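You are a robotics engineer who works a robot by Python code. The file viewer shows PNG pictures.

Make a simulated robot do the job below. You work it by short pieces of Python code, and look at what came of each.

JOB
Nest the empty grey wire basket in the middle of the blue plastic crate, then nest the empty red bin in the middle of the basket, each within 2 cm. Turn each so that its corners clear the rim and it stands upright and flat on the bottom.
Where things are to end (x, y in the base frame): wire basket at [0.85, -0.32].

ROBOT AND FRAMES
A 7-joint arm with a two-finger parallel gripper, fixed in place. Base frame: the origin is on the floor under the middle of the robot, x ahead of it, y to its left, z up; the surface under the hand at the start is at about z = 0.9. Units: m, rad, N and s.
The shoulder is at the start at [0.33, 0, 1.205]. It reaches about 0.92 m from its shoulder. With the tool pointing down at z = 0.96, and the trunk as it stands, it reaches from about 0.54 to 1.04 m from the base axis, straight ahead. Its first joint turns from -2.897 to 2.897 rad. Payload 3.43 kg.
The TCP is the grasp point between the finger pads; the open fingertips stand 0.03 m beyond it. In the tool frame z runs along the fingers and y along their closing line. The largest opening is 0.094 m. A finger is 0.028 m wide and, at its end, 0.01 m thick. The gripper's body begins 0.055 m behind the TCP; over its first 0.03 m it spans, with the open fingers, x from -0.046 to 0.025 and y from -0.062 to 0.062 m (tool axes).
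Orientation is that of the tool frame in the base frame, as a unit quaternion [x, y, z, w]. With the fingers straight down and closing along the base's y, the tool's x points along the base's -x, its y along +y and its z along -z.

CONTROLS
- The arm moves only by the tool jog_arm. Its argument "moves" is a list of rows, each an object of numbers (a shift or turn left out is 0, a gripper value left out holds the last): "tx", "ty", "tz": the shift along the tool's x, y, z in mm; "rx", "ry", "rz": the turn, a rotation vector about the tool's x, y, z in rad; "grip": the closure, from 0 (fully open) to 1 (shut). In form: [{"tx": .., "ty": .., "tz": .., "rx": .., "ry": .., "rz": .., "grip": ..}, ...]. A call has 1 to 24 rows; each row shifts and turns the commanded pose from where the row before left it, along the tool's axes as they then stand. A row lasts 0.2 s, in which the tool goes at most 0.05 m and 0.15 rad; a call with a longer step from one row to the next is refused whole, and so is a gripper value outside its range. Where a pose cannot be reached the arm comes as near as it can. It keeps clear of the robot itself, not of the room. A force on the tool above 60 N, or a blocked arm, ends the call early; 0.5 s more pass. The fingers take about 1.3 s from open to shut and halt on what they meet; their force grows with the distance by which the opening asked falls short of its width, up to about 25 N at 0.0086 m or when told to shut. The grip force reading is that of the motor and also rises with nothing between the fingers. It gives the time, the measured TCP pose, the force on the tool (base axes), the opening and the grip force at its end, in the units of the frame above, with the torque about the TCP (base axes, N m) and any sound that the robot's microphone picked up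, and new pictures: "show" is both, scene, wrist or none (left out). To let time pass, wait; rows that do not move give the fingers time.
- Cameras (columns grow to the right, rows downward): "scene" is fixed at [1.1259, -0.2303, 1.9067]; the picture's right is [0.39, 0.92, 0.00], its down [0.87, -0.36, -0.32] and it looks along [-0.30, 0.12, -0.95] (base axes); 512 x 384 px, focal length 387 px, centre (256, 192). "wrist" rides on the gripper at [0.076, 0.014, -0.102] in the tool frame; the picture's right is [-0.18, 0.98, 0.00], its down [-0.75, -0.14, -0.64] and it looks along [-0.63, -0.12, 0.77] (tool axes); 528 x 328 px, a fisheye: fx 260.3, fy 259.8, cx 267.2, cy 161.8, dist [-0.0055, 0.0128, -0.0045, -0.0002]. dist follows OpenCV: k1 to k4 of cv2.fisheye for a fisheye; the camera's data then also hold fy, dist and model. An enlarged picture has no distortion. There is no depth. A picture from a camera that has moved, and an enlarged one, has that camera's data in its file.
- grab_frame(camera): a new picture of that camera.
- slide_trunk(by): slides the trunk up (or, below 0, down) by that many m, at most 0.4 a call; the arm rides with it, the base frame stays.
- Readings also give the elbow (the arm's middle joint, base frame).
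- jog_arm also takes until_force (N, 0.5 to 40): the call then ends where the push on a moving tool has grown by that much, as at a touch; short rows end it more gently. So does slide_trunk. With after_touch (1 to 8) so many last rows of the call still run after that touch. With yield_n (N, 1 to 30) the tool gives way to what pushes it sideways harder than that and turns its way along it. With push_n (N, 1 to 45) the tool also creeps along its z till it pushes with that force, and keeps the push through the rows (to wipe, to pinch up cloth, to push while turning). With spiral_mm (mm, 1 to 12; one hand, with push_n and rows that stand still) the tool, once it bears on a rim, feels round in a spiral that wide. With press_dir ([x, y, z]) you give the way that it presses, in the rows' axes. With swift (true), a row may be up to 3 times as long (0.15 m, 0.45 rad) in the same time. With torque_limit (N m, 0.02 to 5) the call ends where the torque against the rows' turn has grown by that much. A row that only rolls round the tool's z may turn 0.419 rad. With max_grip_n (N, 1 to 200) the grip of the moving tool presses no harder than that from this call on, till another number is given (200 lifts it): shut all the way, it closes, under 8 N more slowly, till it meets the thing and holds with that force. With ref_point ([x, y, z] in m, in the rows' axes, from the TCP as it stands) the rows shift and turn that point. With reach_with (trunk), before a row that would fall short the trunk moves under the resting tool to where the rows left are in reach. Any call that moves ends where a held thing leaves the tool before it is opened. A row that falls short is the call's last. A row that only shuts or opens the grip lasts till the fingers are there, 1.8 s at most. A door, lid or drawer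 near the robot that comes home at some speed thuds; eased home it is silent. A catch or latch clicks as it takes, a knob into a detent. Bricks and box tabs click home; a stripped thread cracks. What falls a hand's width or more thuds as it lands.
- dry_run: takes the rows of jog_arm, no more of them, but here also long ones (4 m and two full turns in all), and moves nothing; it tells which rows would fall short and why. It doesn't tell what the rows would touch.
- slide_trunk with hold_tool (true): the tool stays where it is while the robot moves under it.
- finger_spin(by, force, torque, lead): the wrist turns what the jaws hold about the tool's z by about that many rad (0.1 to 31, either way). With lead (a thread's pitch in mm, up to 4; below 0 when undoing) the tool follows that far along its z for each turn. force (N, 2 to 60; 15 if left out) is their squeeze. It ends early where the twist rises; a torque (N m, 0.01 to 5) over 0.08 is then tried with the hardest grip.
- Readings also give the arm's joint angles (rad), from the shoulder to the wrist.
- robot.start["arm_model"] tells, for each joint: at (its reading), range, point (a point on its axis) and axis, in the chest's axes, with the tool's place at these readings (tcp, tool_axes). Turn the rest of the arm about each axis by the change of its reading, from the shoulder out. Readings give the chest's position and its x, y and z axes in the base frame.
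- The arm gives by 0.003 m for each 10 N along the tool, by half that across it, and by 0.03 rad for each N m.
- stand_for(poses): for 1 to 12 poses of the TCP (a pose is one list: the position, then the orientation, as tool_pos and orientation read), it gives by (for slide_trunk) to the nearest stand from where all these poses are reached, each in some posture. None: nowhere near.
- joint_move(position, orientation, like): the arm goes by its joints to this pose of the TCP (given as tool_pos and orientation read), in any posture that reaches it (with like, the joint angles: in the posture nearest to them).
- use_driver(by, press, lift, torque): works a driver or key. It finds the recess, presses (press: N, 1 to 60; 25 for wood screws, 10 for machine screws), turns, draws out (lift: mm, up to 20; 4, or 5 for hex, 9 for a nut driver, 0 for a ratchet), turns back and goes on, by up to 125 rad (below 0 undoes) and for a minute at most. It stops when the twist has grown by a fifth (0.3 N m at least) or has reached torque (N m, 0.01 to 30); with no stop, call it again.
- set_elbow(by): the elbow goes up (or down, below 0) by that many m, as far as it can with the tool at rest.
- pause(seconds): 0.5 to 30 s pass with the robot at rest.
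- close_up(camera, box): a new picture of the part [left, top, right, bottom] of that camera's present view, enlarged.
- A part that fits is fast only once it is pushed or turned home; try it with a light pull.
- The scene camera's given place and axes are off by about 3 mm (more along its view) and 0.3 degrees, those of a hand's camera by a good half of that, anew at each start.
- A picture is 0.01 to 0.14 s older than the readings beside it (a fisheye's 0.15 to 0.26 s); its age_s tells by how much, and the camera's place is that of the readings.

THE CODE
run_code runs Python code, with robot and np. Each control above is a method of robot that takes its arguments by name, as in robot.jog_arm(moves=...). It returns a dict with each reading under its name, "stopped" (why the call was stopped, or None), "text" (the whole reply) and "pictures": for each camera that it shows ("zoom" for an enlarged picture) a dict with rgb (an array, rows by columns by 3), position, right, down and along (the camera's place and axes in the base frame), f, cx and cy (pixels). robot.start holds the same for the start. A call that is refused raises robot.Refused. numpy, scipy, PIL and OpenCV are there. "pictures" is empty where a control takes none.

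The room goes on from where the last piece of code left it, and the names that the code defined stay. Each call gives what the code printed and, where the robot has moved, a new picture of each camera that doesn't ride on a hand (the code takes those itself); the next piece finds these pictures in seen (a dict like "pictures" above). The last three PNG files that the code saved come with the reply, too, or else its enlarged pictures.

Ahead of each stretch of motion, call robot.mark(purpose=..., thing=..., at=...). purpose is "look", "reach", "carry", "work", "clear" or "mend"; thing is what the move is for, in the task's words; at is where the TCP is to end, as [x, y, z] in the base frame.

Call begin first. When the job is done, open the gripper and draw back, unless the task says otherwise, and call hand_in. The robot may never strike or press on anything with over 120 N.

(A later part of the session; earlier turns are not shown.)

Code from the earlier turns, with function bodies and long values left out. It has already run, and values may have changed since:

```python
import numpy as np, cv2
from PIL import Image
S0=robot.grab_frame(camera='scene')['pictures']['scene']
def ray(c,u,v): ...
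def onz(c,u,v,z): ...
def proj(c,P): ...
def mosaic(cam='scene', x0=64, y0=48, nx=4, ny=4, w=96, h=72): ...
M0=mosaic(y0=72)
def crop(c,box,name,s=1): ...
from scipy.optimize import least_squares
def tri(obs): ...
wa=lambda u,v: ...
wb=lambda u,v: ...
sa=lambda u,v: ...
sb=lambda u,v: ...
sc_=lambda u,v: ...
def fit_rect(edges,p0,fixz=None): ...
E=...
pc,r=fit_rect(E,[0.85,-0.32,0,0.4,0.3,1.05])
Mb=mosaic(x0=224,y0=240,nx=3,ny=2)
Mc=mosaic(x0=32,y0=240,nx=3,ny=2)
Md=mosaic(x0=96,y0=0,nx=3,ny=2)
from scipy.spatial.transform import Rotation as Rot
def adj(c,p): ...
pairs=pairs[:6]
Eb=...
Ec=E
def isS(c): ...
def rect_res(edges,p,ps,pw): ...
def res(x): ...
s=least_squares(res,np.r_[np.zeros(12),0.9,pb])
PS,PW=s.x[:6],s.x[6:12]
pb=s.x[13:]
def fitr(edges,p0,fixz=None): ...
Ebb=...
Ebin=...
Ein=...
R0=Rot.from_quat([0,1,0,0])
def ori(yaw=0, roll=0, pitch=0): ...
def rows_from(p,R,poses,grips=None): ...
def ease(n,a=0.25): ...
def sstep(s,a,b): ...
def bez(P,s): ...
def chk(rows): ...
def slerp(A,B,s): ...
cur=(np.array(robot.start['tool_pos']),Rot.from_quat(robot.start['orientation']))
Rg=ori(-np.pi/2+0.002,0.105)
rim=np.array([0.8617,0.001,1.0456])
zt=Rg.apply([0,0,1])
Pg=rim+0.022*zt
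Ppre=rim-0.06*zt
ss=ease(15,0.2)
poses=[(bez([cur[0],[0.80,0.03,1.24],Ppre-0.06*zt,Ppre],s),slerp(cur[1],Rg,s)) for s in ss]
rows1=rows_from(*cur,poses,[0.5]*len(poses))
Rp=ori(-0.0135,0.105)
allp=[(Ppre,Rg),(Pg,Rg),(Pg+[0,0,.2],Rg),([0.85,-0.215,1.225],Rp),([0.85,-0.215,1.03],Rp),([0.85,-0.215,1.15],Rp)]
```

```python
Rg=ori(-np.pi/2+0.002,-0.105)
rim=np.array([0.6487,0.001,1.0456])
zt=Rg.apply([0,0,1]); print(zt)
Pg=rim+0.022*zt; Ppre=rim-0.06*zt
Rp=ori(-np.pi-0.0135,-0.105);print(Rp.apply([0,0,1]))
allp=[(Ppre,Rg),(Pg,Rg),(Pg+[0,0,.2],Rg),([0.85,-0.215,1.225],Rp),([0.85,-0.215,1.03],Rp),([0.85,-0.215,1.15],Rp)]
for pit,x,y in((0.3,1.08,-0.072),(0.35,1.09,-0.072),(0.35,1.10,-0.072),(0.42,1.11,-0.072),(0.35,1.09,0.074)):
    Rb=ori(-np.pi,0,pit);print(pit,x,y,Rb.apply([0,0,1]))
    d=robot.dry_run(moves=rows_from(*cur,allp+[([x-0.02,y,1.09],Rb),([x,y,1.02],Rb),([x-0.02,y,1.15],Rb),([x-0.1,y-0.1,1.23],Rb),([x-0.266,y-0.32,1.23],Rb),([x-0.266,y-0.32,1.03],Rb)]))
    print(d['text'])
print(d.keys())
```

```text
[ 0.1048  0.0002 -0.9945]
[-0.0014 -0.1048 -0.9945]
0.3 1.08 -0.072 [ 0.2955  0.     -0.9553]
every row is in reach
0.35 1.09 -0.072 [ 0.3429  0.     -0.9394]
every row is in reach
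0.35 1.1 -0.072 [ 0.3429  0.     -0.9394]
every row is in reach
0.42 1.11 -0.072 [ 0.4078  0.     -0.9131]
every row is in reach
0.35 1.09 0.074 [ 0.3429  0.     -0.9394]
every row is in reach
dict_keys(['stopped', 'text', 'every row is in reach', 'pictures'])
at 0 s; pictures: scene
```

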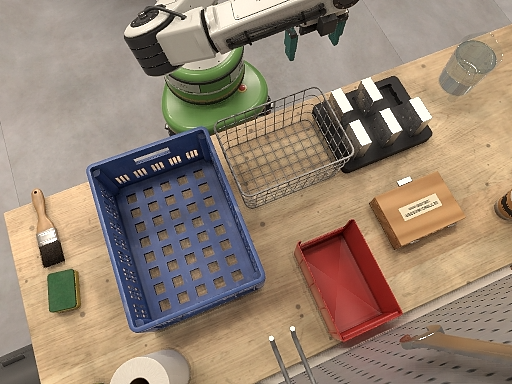

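```python
ss=ease(13,0.15)
poses=[(bez([cur[0],[0.64,0.02,1.215],Ppre-0.05*zt,Ppre],s),slerp(cur[1],Rg,s)) for s in ss]
rows1=rows_from(*cur,poses,[0.55]*len(poses));print(chk(rows1))
print(robot.dry_run(moves=rows1)['text'])
robot.mark(purpose='reach',thing='grey wire basket',at=[float(v) for v in Pg])
r=robot.jog_arm(moves=rows1,show='wrist');print(r['text'])
cur=poses[-1];print(cur[0],cur[1].as_quat())
W1=robot.grab_frame(camera='wrist')['pictures']['wrist']
def rectpts(p,n=40):
    cx,cy,th,a,b,z=p
    c=np.array([[-a/2,-b/2],[-a/2,b/2],[a/2,b/2],[a/2,-b/2],[-a/2,-b/2]])
    pts=np.concatenate([np.linspace(c[i],c[i+1],n) for i in range(4)])
    R=np.array([[np.cos(th),-np.sin(th)],[np.sin(th),np.cos(th)]])
    pts=pts@R.T+[cx,cy]
    return np.c_[pts,np.full(len(pts),z)]
def overlay(c,sets,name,s=2,pa=None):
    im=np.array(Image.fromarray(c['rgb']).resize((int(c['rgb'].shape[1]*s),int(c['rgb'].shape[0]*s)),Image.LANCZOS))
    cc=adj(c,pa) if pa is not None else c
    cols=[(255,0,0),(0,255,0),(255,255,0),(0,255,255),(255,0,255)]
    for i,P in enumerate(sets):
        for u,v in proj(cc,P):
            if abs(u)<1e4 and abs(v)<1e4: cv2.circle(im,(int(round(u*s)),int(round(v*s))),1,cols[i%5],-1)
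    Image.fromarray(im).save(name)
overlay(W1,[rectpts(pb),rim[None]],'a.png',2.5)
```

```text
(np.float64(20.017929487587597), np.float64(0.14151401976217043))
every row is in reach
t: 3.0
tool_pos: [0.6426, 0.0019, 1.1052]
orientation: [0.705, 0.707, 0.037, 0.035]
ft_force: [-0.2, -0.5, -0.7]
moment: [-0.01, 0.02, 0.0]
finger_gap: 0.0428
grip_force: 0.1
joint angles: [1.169, 1.89, -1.395, 2.264, -1.307, 1.45, -0.452]
elbow: [0.5011, -0.3068, 1.3282]
joints allow a turn about the tool's z of: [1.571, -2.618]
trunk travel left (down, up): [-0.4, 0.21]
chest position: [0.3317, 0.0, 1.203]
chest axes: [[1.0, 0.0, -0.0002], [0.0, 1.0, 0.0], [0.0002, 0.0, 1.0]]
[0.6424 0.001  1.1053] [0.7054 0.7068 0.0371 0.0371]
at 3 s; pictures: scene, a.png
```

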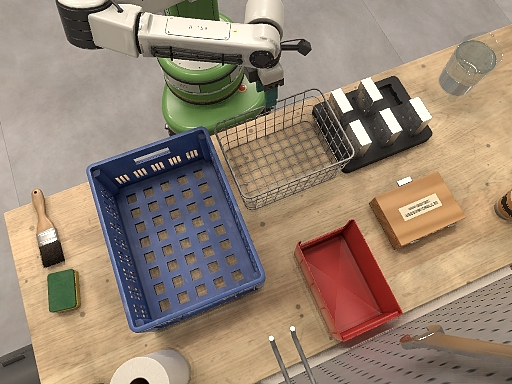

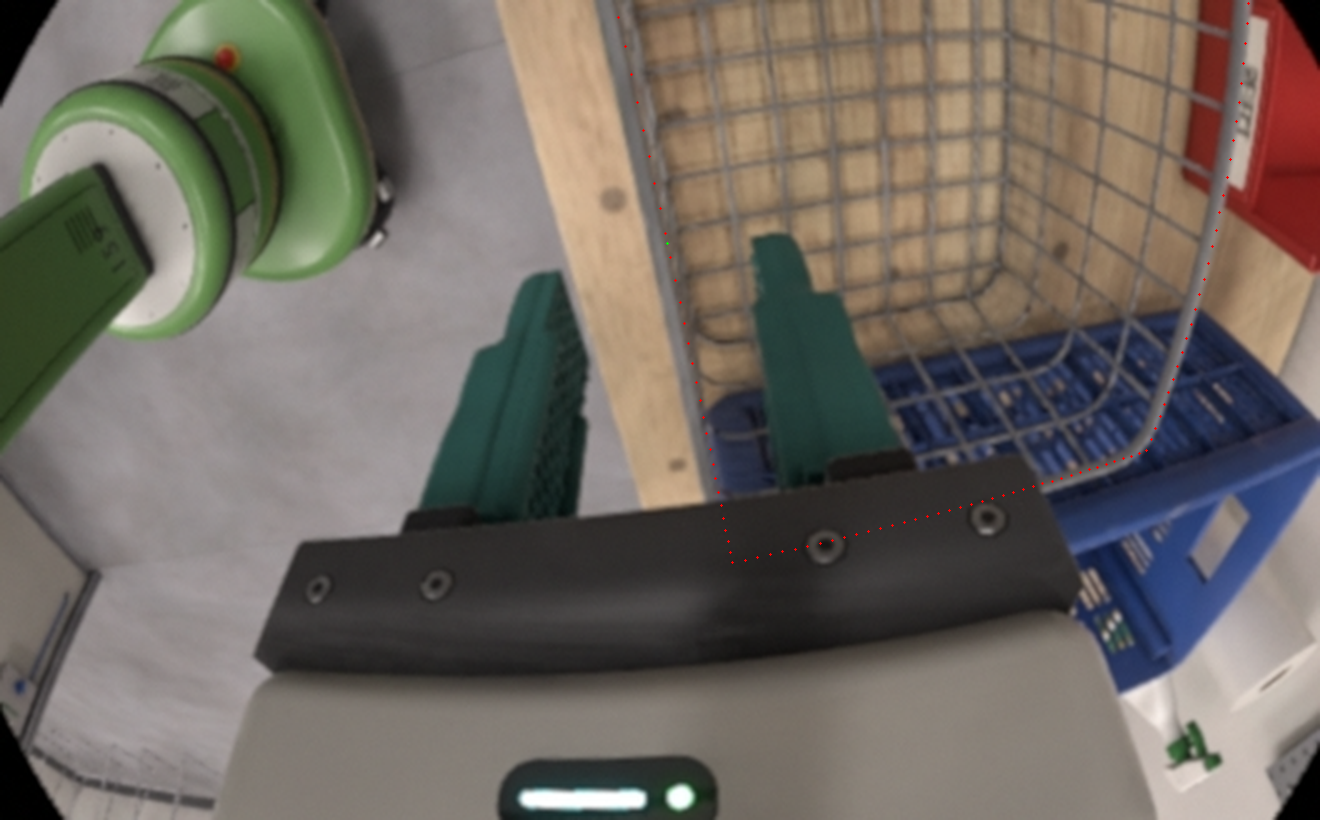

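```python
Pg=np.array([0.6467,0.001,1.0456])+0.022*zt
ss=ease(5,0.3)
poses=[(cur[0]+(Pg-cur[0])*s,Rg) for s in ss]
rows=rows_from(*cur,poses)+[dict(grip=1.0)]
r=robot.jog_arm(moves=rows,show='wrist');print(r['text'])
cur=poses[-1];print(cur[0])
W2=robot.grab_frame(camera='wrist')['pictures']['wrist']
overlay(W2,[rectpts(pb)],'a.png',2.5)
Mg=mosaic(x0=192,y0=66,nx=2,ny=2)
overlay(Mg,[rectpts(pb)],'b.png',1,PS)
```

```text
t: 4.5
tool_pos: [0.6451, 0.002, 1.0772]
orientation: [0.707, 0.704, 0.053, 0.052]
ft_force: [1.1, -2.4, 5.5]
moment: [0.04, -0.13, -0.04]
finger_gap: 0.0429
grip_force: 0.8
joint angles: [1.154, 1.861, -1.457, 2.304, -1.415, 1.4, -0.4]
elbow: [0.5071, -0.3092, 1.3116]
joints allow a turn about the tool's z of: [2.443, -2.618]
trunk travel left (down, up): [-0.401, 0.209]
chest position: [0.3317, 0.0001, 1.203]
chest axes: [[1.0, 0.0001, -0.0001], [-0.0001, 1.0, 0.0001], [0.0001, -0.0001, 1.0]]
stops so far: 1, the hardest at 71 N
stopped in row 5: the force on the tool passed its limit at 71 N (the readings are from after the stop); the commanded pose is now the measured one
[0.649  0.001  1.0237]
at 4 s; hardest force stop 71 N; pictures: scene, a.png, b.png
```

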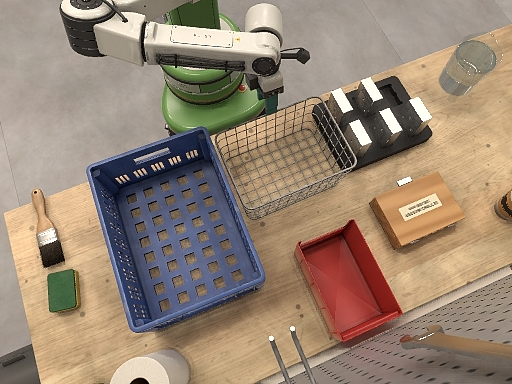

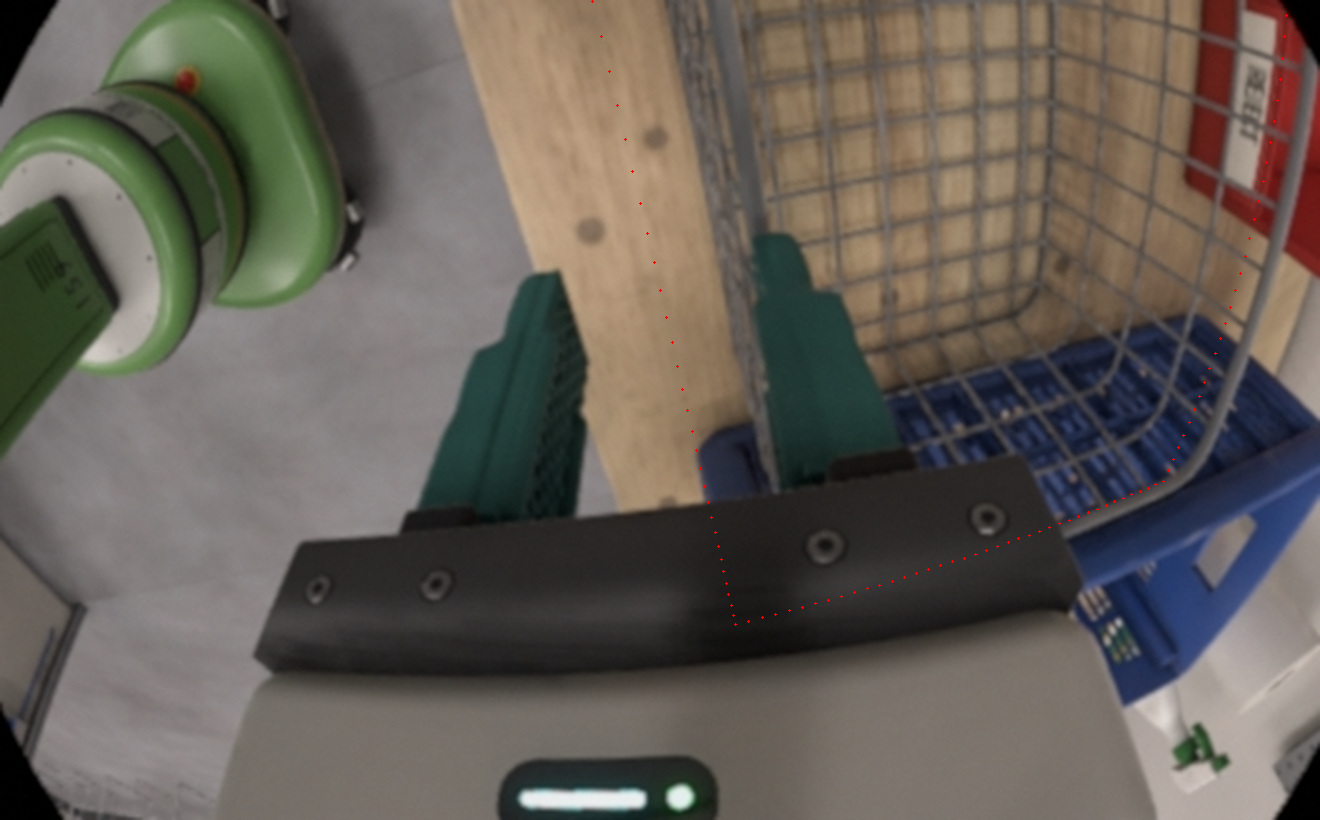

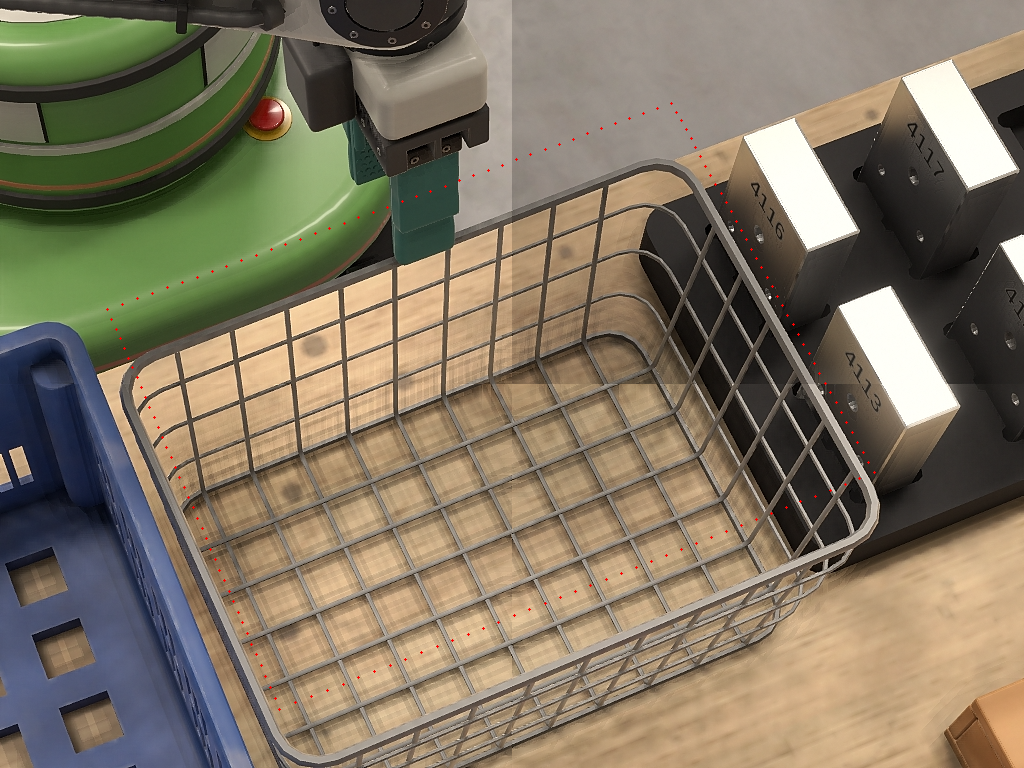

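```python
import os
print(sorted(os.listdir('.')))
sg=lambda u,v:(Mg,u,v); w2=lambda u,v:(W2,u/2.5,v/2.5)
Eb2={0:[sg(180,347),sg(340,283),sg(500,220),sg(605,179),w2(722,20),w2(738,130),w2(750,205)],
     1:[sg(722,222),sg(790,340),sg(850,450)],
     2:[sg(795,565),sg(580,660),sg(360,756),w2(1300,140),w2(1272,262),w2(1235,380)],
     3:[sg(140,440),sg(200,570),sg(262,710),w2(1100,518)]}
pb2,rr=fitr(Eb2,pb);print(pb2,rr)
S2=robot.grab_frame(camera='scene')['pictures']['scene']
d=np.abs(S2['rgb'].astype(int)-S0['rgb'].astype(int)).max(2).astype(np.uint8)
Image.fromarray(np.clip(d.astype(int)*3,0,255).astype(np.uint8)).resize((1024,768)).save('a.png')
W3=robot.grab_frame(camera='wrist')['pictures']['wrist']
overlay(W3,[rectpts(pb2)],'b.png',2.5)
Mg2=mosaic(x0=192,y0=66,nx=2,ny=2)
overlay(Mg2,[rectpts(pb2)],'c.png',1,PS)
```

```text
['.link', '.mark', '.new', '.shown', 'a.png', 'b.png', 'c.png', 'now.json', 'pics', 'printed.txt', 's0.png', 'w0.png', 'w_a.png', 'w_b.png', 'z_basket.png', 'z_bin.png', 'z_crate.png']
[ 0.7826 -0.0065  0.0247  0.2148  0.2985  1.0431] [ 1.   0.6  0.7  1.  -0.3 -1.4 -1.7  0.6  0.5 -1.1  0.1  1.2  1.9 -1.5 -1.7 -0.   1.7  1.9  1.1 -4.7  0. ]
at 4 s; pictures: a.png, b.png, c.png
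```

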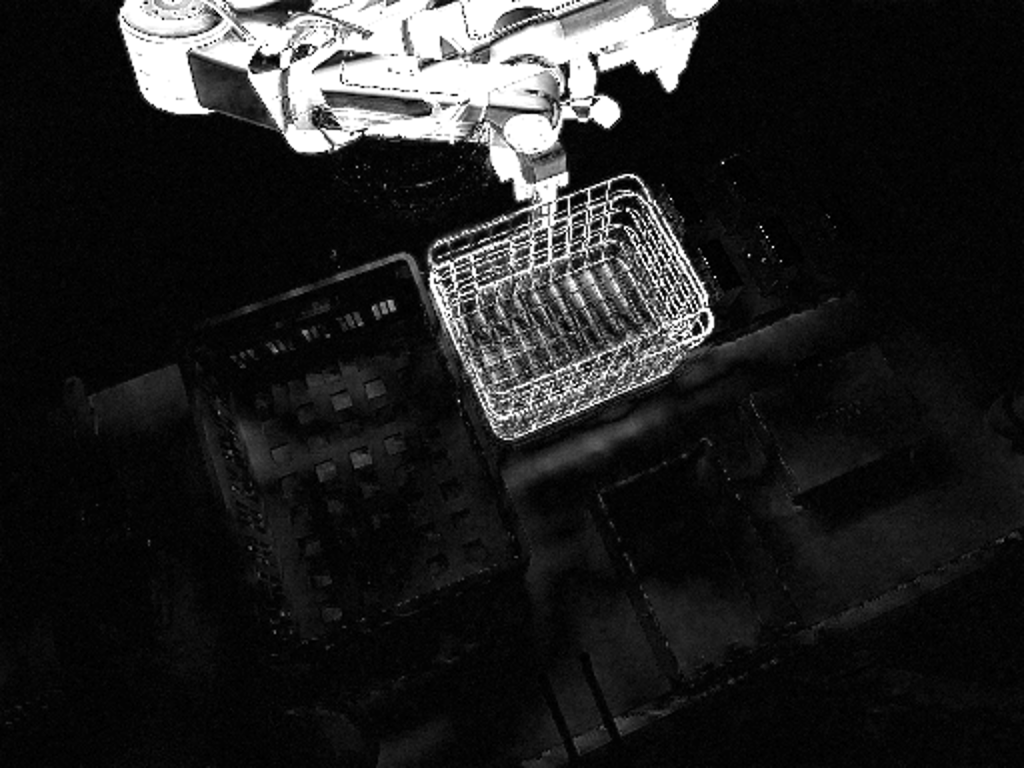

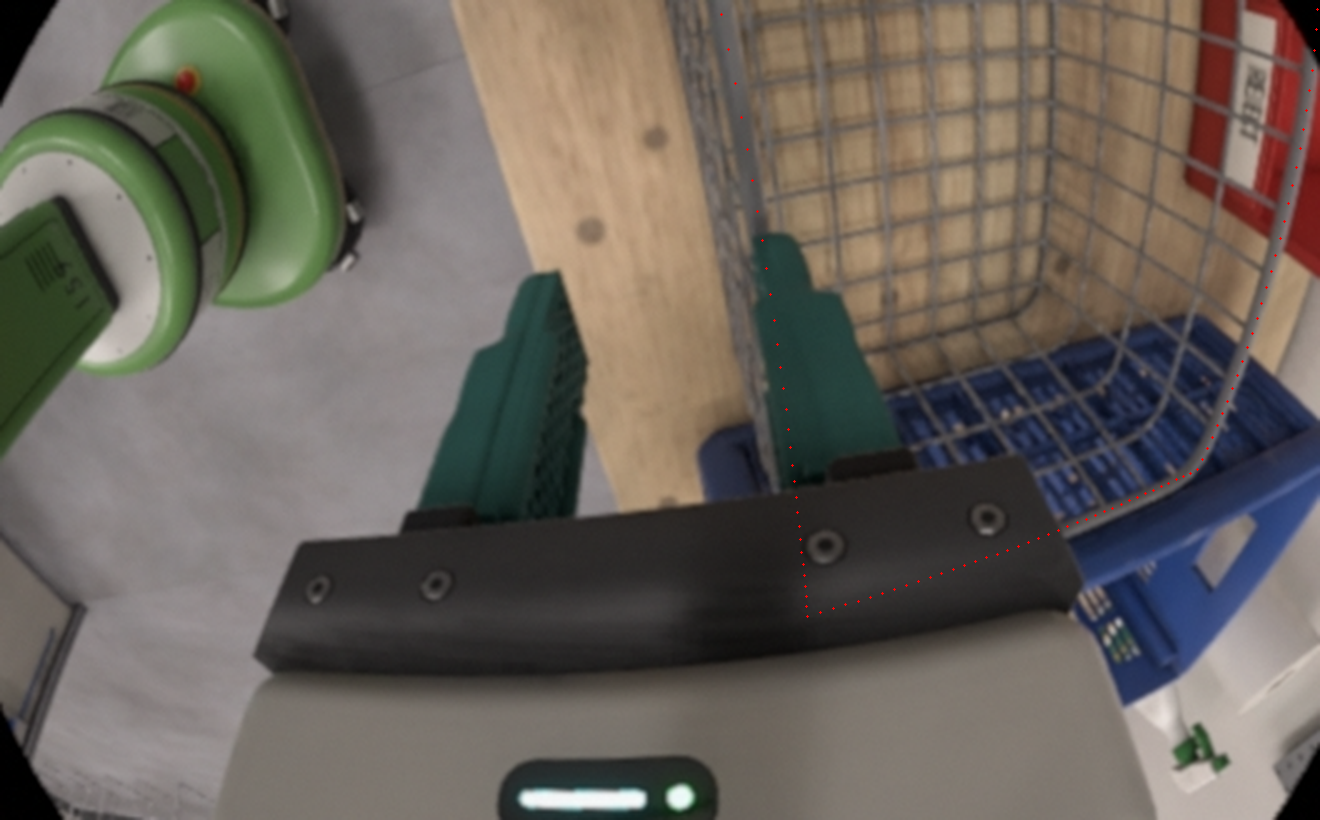

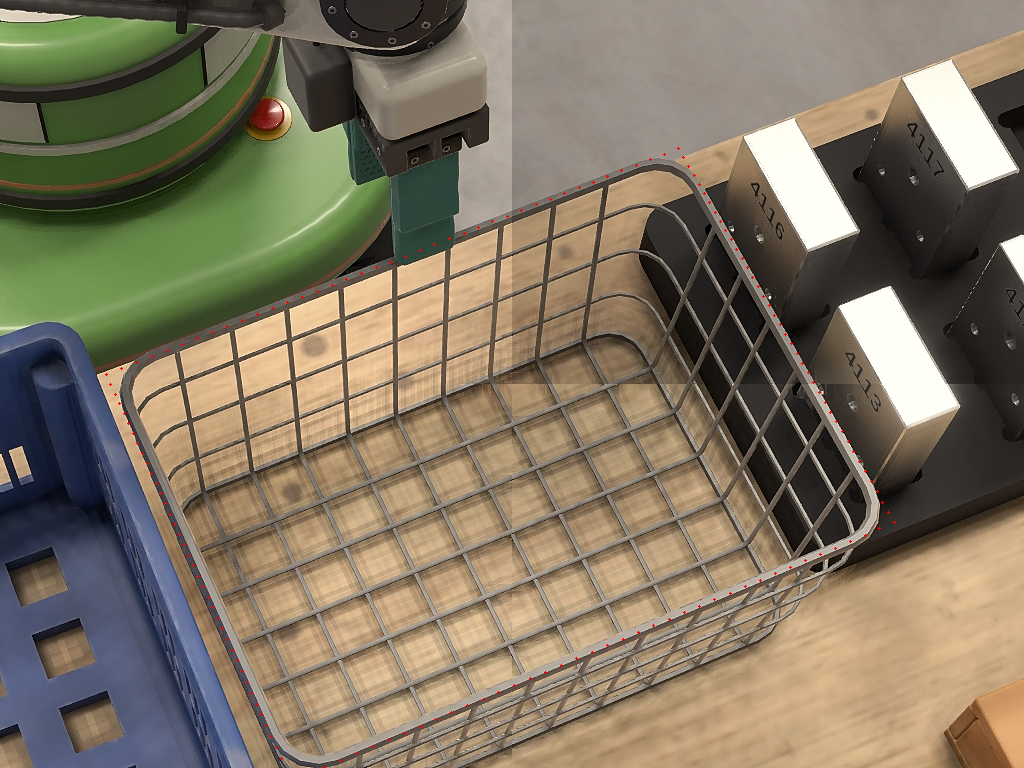

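```python
def fit_pose(edges,a,b,z,p0):
    s=least_squares(lambda p:rect_res(edges,[p[0],p[1],p[2],a,b,z],PS,PW),np.array(p0[:3],float))
    return np.r_[s.x,a,b,z],np.round(s.fun*1000,1)
pb2,rr=fit_pose(Eb2,0.2131,0.293,1.0456,pb2);print(pb2,rr)
print(fit_pose({0:[sg(205,493),sg(398,417),sg(586,342)],1:[sg(655,370),sg(698,455),sg(746,545)]},0.1911,0.2723,0.903,pb2))
def meas(r): return (np.array(r['tool_pos']),Rot.from_quat(r['orientation']))
cur=meas(r)
th=pb2[2]
rim=np.array([pb2[0]-0.1066*np.cos(th),pb2[1]-0.1066*np.sin(th),1.0456])
Rg=ori(-np.pi/2+th,-0.105); zt=Rg.apply([0,0,1])
Pg=rim+0.022*zt; Ppre=rim-0.045*zt
print(rim,Pg,Ppre)
ss=ease(5,0.3)
poses=[(bez([cur[0],cur[0]+[0,0,0.022],Ppre+[-0.008,0,0.006],Ppre],s),slerp(cur[1],Rg,s)) for s in ss]
robot.mark(purpose='mend',thing='grey wire basket',at=[float(v) for v in Ppre])
r=robot.jog_arm(moves=rows_from(*cur,poses,[0.5]*5));print(r['text'])
cur=poses[-1]
W4=robot.grab_frame(camera='wrist')['pictures']['wrist']
overlay(W4,[rectpts(pb2)],'b.png',2.5)
Mg2=mosaic(x0=192,y0=66,nx=2,ny=2)
overlay(Mg2,[rectpts(pb2)],'c.png',1,PS)
```

```text
[ 0.782  -0.0069  0.0247  0.2131  0.293   1.0456] [ 2.1  1.7  1.8  2.  -1.  -2.1 -2.3  2.6  2.4  0.9  2.2  3.4  4.  -4.4 -4.5 -2.9 -0.9 -0.7 -1.5 -2.8]
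(array([ 0.7858, -0.0079,  0.0126,  0.1911,  0.2723,  0.903 ]), array([ 0.2,  0.2, -0.4,  0.9, -0.4, -0.5]))
[ 0.6754 -0.0095  1.0456] [ 0.6777 -0.0094  1.0237] [ 0.6707 -0.0096  1.0904]
t: 6.0
tool_pos: [0.6713, -0.0096, 1.089]
orientation: [0.695, 0.717, 0.034, 0.031]
ft_force: [0.1, -1.3, 0.0]
moment: [0.01, 0.02, 0.0]
finger_gap: 0.0471
grip_force: 0.0
joint angles: [1.15, 1.852, -1.457, 2.182, -1.354, 1.449, -0.559]
elbow: [0.5093, -0.3095, 1.3134]
joints allow a turn about the tool's z of: [2.094, -2.443]
trunk travel left (down, up): [-0.401, 0.209]
chest position: [0.3317, 0.0, 1.2033]
chest axes: [[1.0, 0.0, -0.0002], [0.0, 1.0, 0.0001], [0.0002, -0.0001, 1.0]]
stops so far: 1, the hardest at 71 N
at 6 s; pictures: scene, b.png, c.png
```

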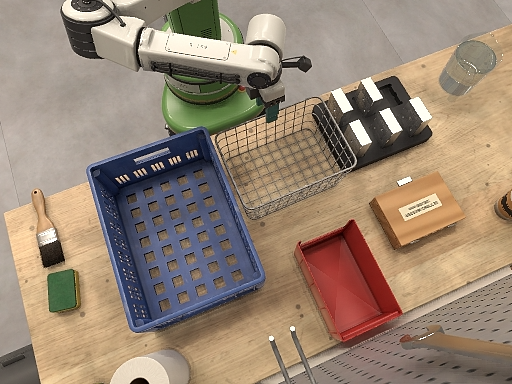

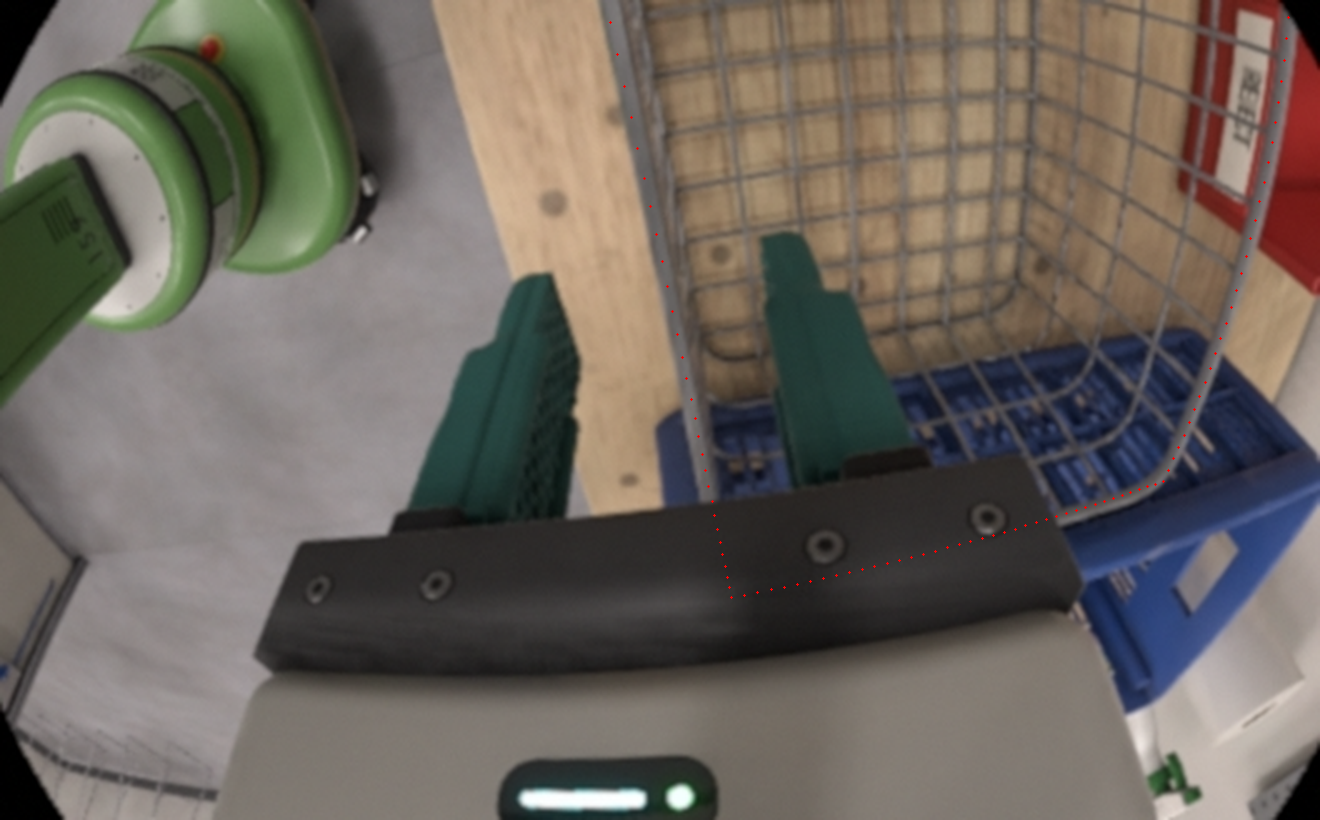

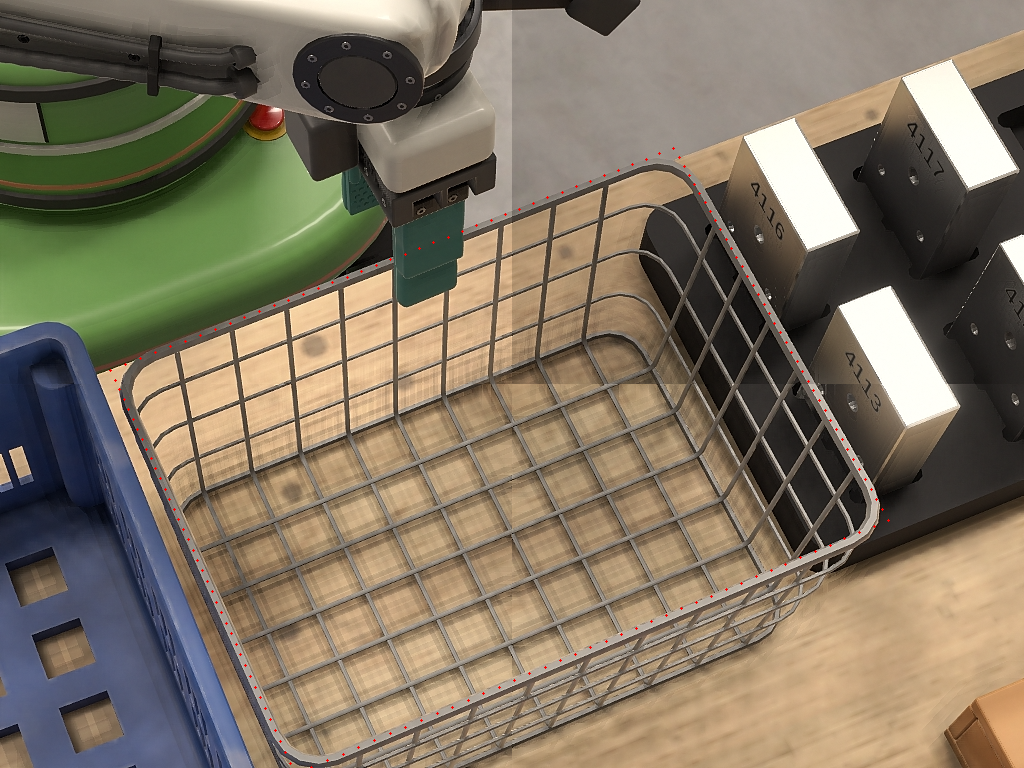

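```python
robot.mark(purpose='reach',thing='grey wire basket',at=[float(v) for v in Pg])
poses=[(cur[0]+(Pg-cur[0])*s,Rg) for s in (0.33,0.67,1)]
r=robot.jog_arm(moves=rows_from(*cur,poses),until_force=8);print(r['text'])
if r['stopped'] is None and np.linalg.norm(np.array(r['tool_pos'])-Pg)<0.004:
    cur=poses[-1]
    r=robot.jog_arm(moves=[dict(grip=1.0)]);print(r['text'])
W5=robot.grab_frame(camera='wrist')['pictures']['wrist']
overlay(W5,[rectpts(pb2)],'b.png',2.5)
Mg3=mosaic(x0=192,y0=66,nx=2,ny=2)
overlay(Mg3,[rectpts(pb2)],'c.png',1,PS)
```

```text
t: 9.1
tool_pos: [0.678, -0.011, 1.0215]
orientation: [0.695, 0.717, 0.034, 0.031]
ft_force: [-0.3, -0.8, -0.2]
moment: [0.01, 0.02, 0.02]
finger_gap: 0.0471
grip_force: 0.1
joint angles: [1.108, 1.763, -1.611, 2.192, -1.517, 1.377, -0.518]
elbow: [0.5256, -0.3083, 1.2713]
joints allow a turn about the tool's z of: [3.491, -2.443]
trunk travel left (down, up): [-0.401, 0.209]
chest position: [0.3318, 0.0001, 1.2033]
chest axes: [[1.0, 0.0, -0.0002], [0.0, 1.0, 0.0], [0.0002, 0.0, 1.0]]
stops so far: 1, the hardest at 71 N
t: 10.3
tool_pos: [0.6787, -0.0103, 1.0217]
orientation: [0.697, 0.716, 0.031, 0.027]
ft_force: [1.0, -0.1, 0.3]
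mean force: [-0.14, -0.12, 0.21]
moment: [-0.02, 0.3, -0.1]
finger_gap: 0.0084
grip_force: 25.2
joint angles: [1.107, 1.763, -1.611, 2.185, -1.506, 1.384, -0.522]
elbow: [0.5281, -0.3107, 1.2738]
joints allow a turn about the tool's z of: [3.491, -2.443]
trunk travel left (down, up): [-0.401, 0.209]
chest position: [0.3317, 0.0, 1.2033]
chest axes: [[1.0, 0.0, -0.0002], [0.0, 1.0, 0.0], [0.0002, 0.0, 1.0]]
stops so far: 1, the hardest at 71 N
at 10 s; pictures: scene, b.png, c.png
```

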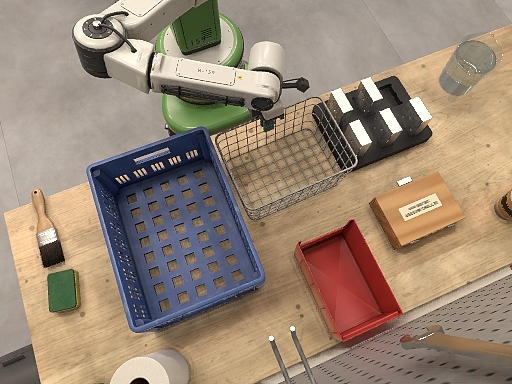

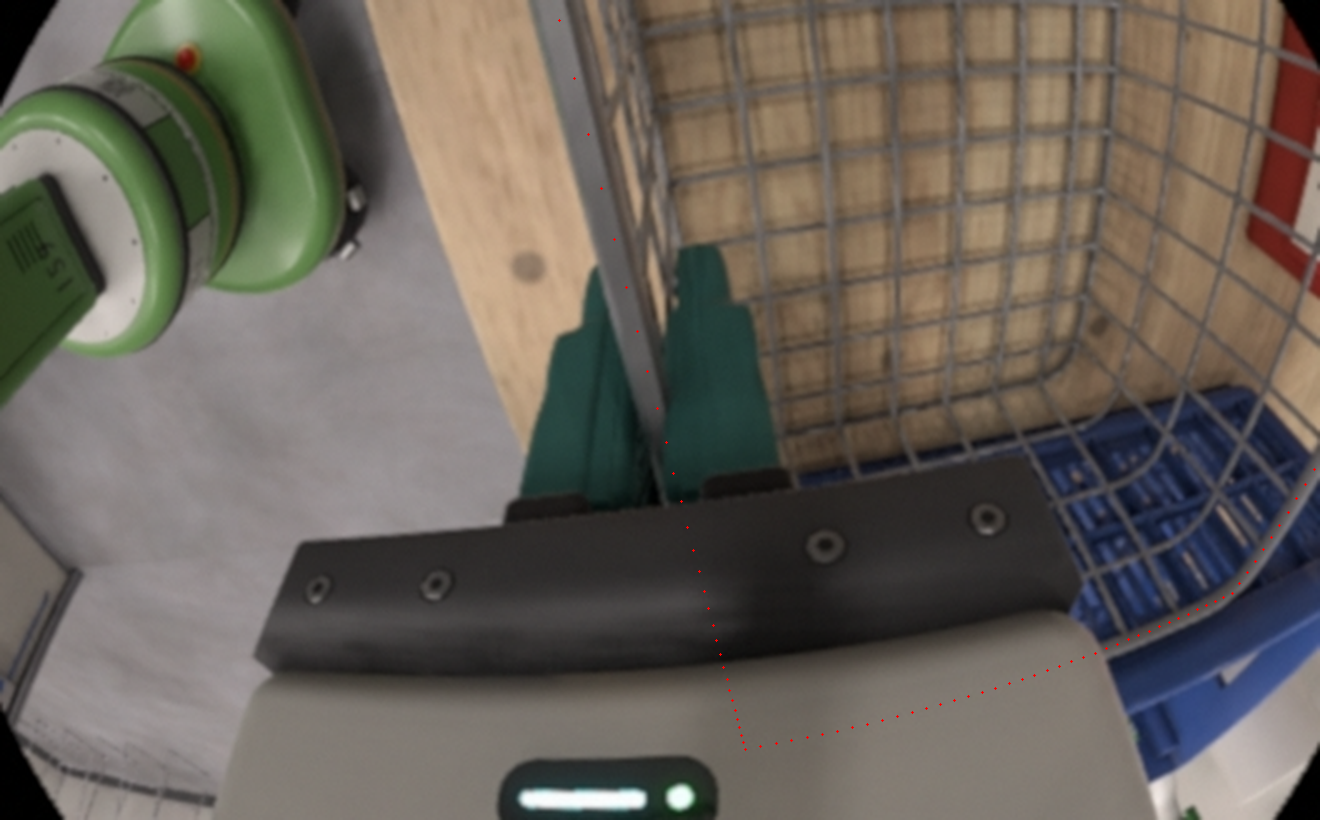

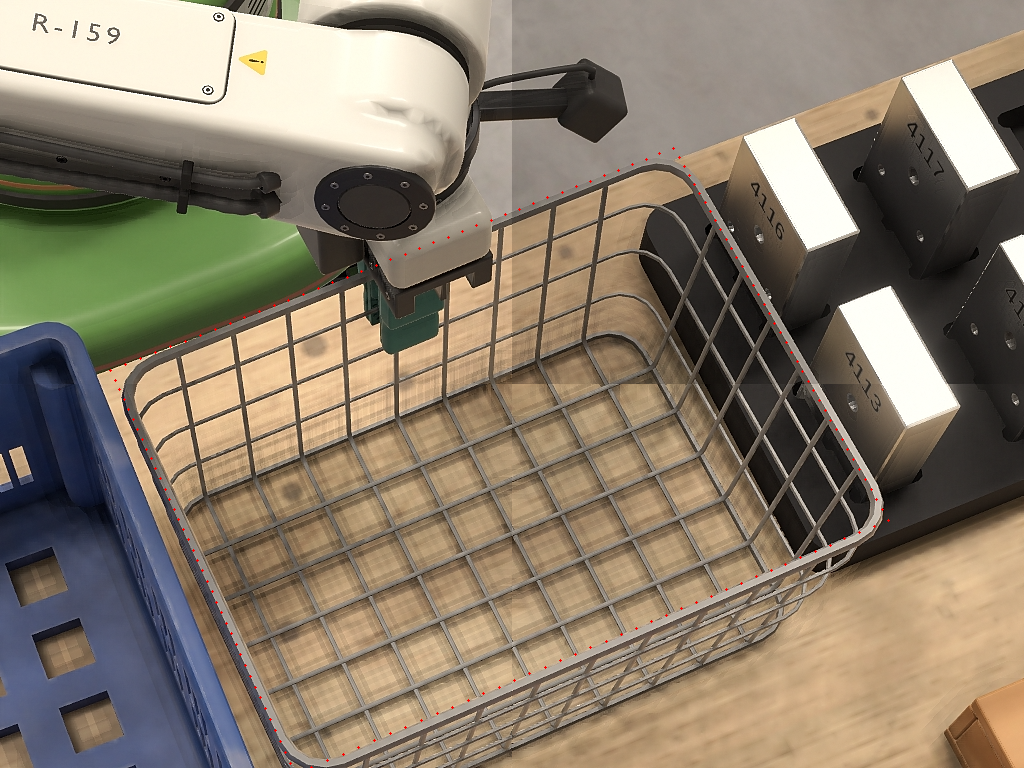

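```python
G0=meas(r)
robot.mark(purpose='carry',thing='grey wire basket',at=[0.851,-0.214,1.032])
ss=ease(4,0.4)
poses=[(cur[0]+np.array([0,0.001,0.06])*s,Rg) for s in ss]
r=robot.jog_arm(moves=rows_from(*cur,poses));print(r['text'])
cur=poses[-1]
G1=meas(r)
def carry(P,A,B): return B[0]+(B[1]*A[1].inv()).apply(P-A[0])
pb3=pb2+[0.002,0,0,0,0,0]
bot=pb3.copy();bot[3:]=[0.1911,0.2723,0.903]
sets=[carry(rectpts(pb3),G0,G1),carry(rectpts(bot),G0,G1)]
W6=robot.grab_frame(camera='wrist')['pictures']['wrist']
overlay(W6,sets,'b.png',2.5)
Mg4=mosaic(x0=196,y0=66,nx=2,ny=2)
overlay(Mg4,sets,'c.png',1,PS)
```

```text
t: 11.5
tool_pos: [0.6775, -0.0089, 1.0834]
orientation: [0.696, 0.717, 0.027, 0.025]
ft_force: [0.0, 0.6, -5.3]
moment: [-0.03, 0.57, 0.0]
finger_gap: 0.0084
grip_force: 24.9
joint angles: [1.127, 1.845, -1.48, 2.155, -1.356, 1.45, -0.567]
elbow: [0.514, -0.3075, 1.3077]
joints allow a turn about the tool's z of: [2.269, -2.443]
trunk travel left (down, up): [-0.401, 0.209]
chest position: [0.3319, 0.0001, 1.2032]
chest axes: [[1.0, 0.0, -0.0003], [0.0, 1.0, 0.0], [0.0003, 0.0, 1.0]]
stops so far: 1, the hardest at 71 N
at 12 s; pictures: scene, b.png, c.png
```

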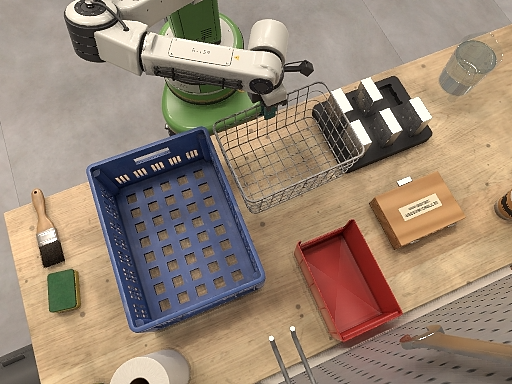

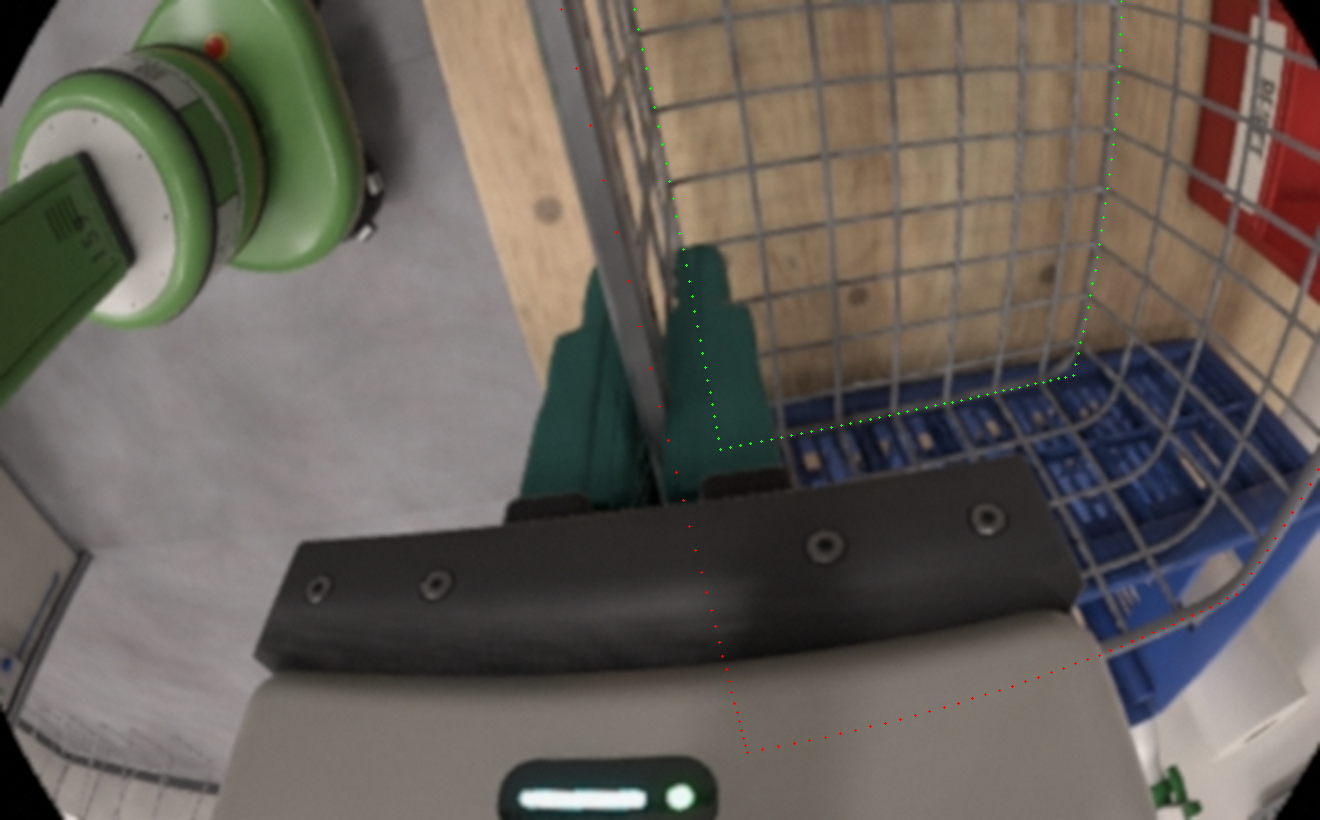

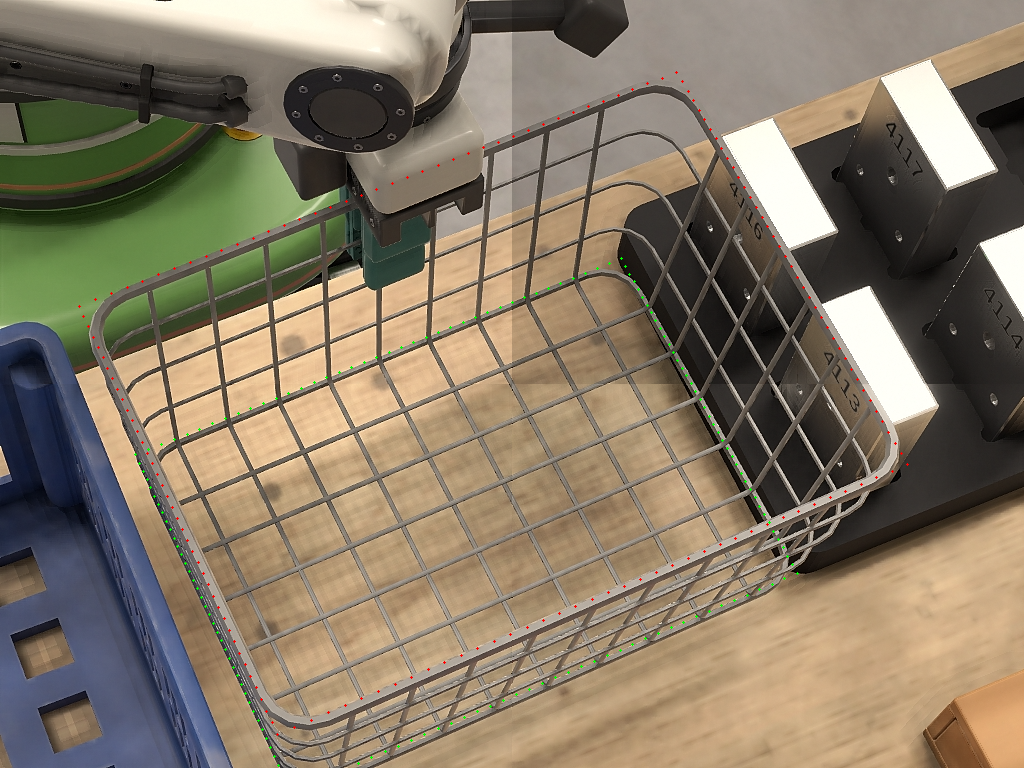

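```python
CC=np.array([0.851,-0.319]); cyaw=-0.014
off=np.array([0.7845,-0.0072])-G0[0][:2]
dyaw=(-np.pi+cyaw)-(-np.pi/2+th)
c_,s_=np.cos(dyaw),np.sin(dyaw)
tcp_xy=CC-np.array([[c_,-s_],[s_,c_]])@off
print(off,tcp_xy)
n=21;poses=[]
for i in range(1,n+1):
    t=i/n
    z=cur[0][2]+(1.238-cur[0][2])*sstep(t,0,0.40)-0.023*sstep(t,0.72,1.0)
    u=np.clip((t-0.26)/(0.97-0.26),0,1)
    e=np.interp(u,np.linspace(0,1,41),np.r_[0,ease(40,0.22)])
    xy=cur[0][:2]+(tcp_xy-cur[0][:2])*e
    poses.append((np.r_[xy,z],ori(-np.pi/2+th+dyaw*e,-0.105-0.008*e)))
rows=rows_from(*cur,poses);print(chk(rows))
for p,Q in poses:
    B=carry(rectpts(bot),G0,(p,Q));print(p,round(B[:,2].min(),3),round(B[:,1].min(),3))
d=robot.dry_run(moves=rows);print(d['text'])
assert 'every row is in reach' in d['text']
r=robot.jog_arm(moves=rows);print(r['text'])
cur=poses[-1]
G2=meas(r)
sets=[carry(rectpts(pb3),G0,G2),carry(rectpts(bot),G0,G2),rectpts([0.8523,-0.3173,-0.016,0.3788,0.2788,1.068])]
W7=robot.grab_frame(camera='wrist')['pictures']['wrist']
overlay(W7,sets,'b.png',2.5)
Mg5=mosaic(x0=50,y0=70,nx=3,ny=4)
overlay(Mg5,sets,'c.png',0.8,PS)
print(sets[0].mean(0),sets[1].mean(0))
```

```text
[0.1058 0.0031] [ 0.852  -0.2132]
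(np.float64(27.279083746141186), np.float64(0.13727152065118833))
[ 0.6777 -0.0084  1.0898] 0.971 -0.144
[ 0.6777 -0.0084  1.1058] 0.987 -0.144
[ 0.6777 -0.0084  1.1287] 1.01 -0.144
[ 0.6777 -0.0084  1.1554] 1.036 -0.144
[ 0.6777 -0.0084  1.1826] 1.064 -0.144
[ 0.6782 -0.009   1.2074] 1.088 -0.145
[ 0.682  -0.0135  1.2266] 1.108 -0.153
[ 0.6923 -0.0256  1.237 ] 1.118 -0.183
[ 0.7066 -0.0424  1.238 ] 1.119 -0.224
[ 0.7215 -0.0599  1.238 ] 1.119 -0.262
[ 0.7364 -0.0774  1.238 ] 1.119 -0.296
[ 0.7512 -0.0948  1.238 ] 1.119 -0.327
[ 0.7661 -0.1123  1.238 ] 1.119 -0.353
[ 0.781  -0.1297  1.238 ] 1.119 -0.375
[ 0.7958 -0.1472  1.238 ] 1.119 -0.392
[ 0.8107 -0.1647  1.2366] 1.118 -0.404
[ 0.8256 -0.1821  1.2324] 1.113 -0.412
[ 0.8396 -0.1985  1.2269] 1.108 -0.415
[ 0.8487 -0.2093  1.2212] 1.102 -0.416
[ 0.8518 -0.2129  1.2168] 1.098 -0.419
[ 0.852  -0.2132  1.215 ] 1.096 -0.42
every row is in reach
t: 16.3
tool_pos: [0.8555, -0.2114, 1.211]
orientation: [0.999, -0.004, -0.005, 0.052]
ft_force: [0.7, -0.7, -5.2]
moment: [0.61, 0.0, 0.02]
finger_gap: 0.0084
grip_force: 24.3
joint angles: [1.009, 1.986, -1.581, 1.126, -1.292, 1.763, 0.138]
elbow: [0.5437, -0.2675, 1.3583]
joints allow a turn about the tool's z of: [2.443, -3.142]
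trunk travel left (down, up): [-0.401, 0.209]
chest position: [0.3299, -0.0006, 1.2048]
chest axes: [[1.0, 0.0, -0.0003], [0.0, 1.0, 0.0001], [0.0003, -0.0001, 1.0]]
stops so far: 1, the hardest at 71 N
[ 0.8556 -0.3162  1.2372] [ 0.8535 -0.3193  1.0946]
at 16 s; pictures: scene, b.png, c.png
```

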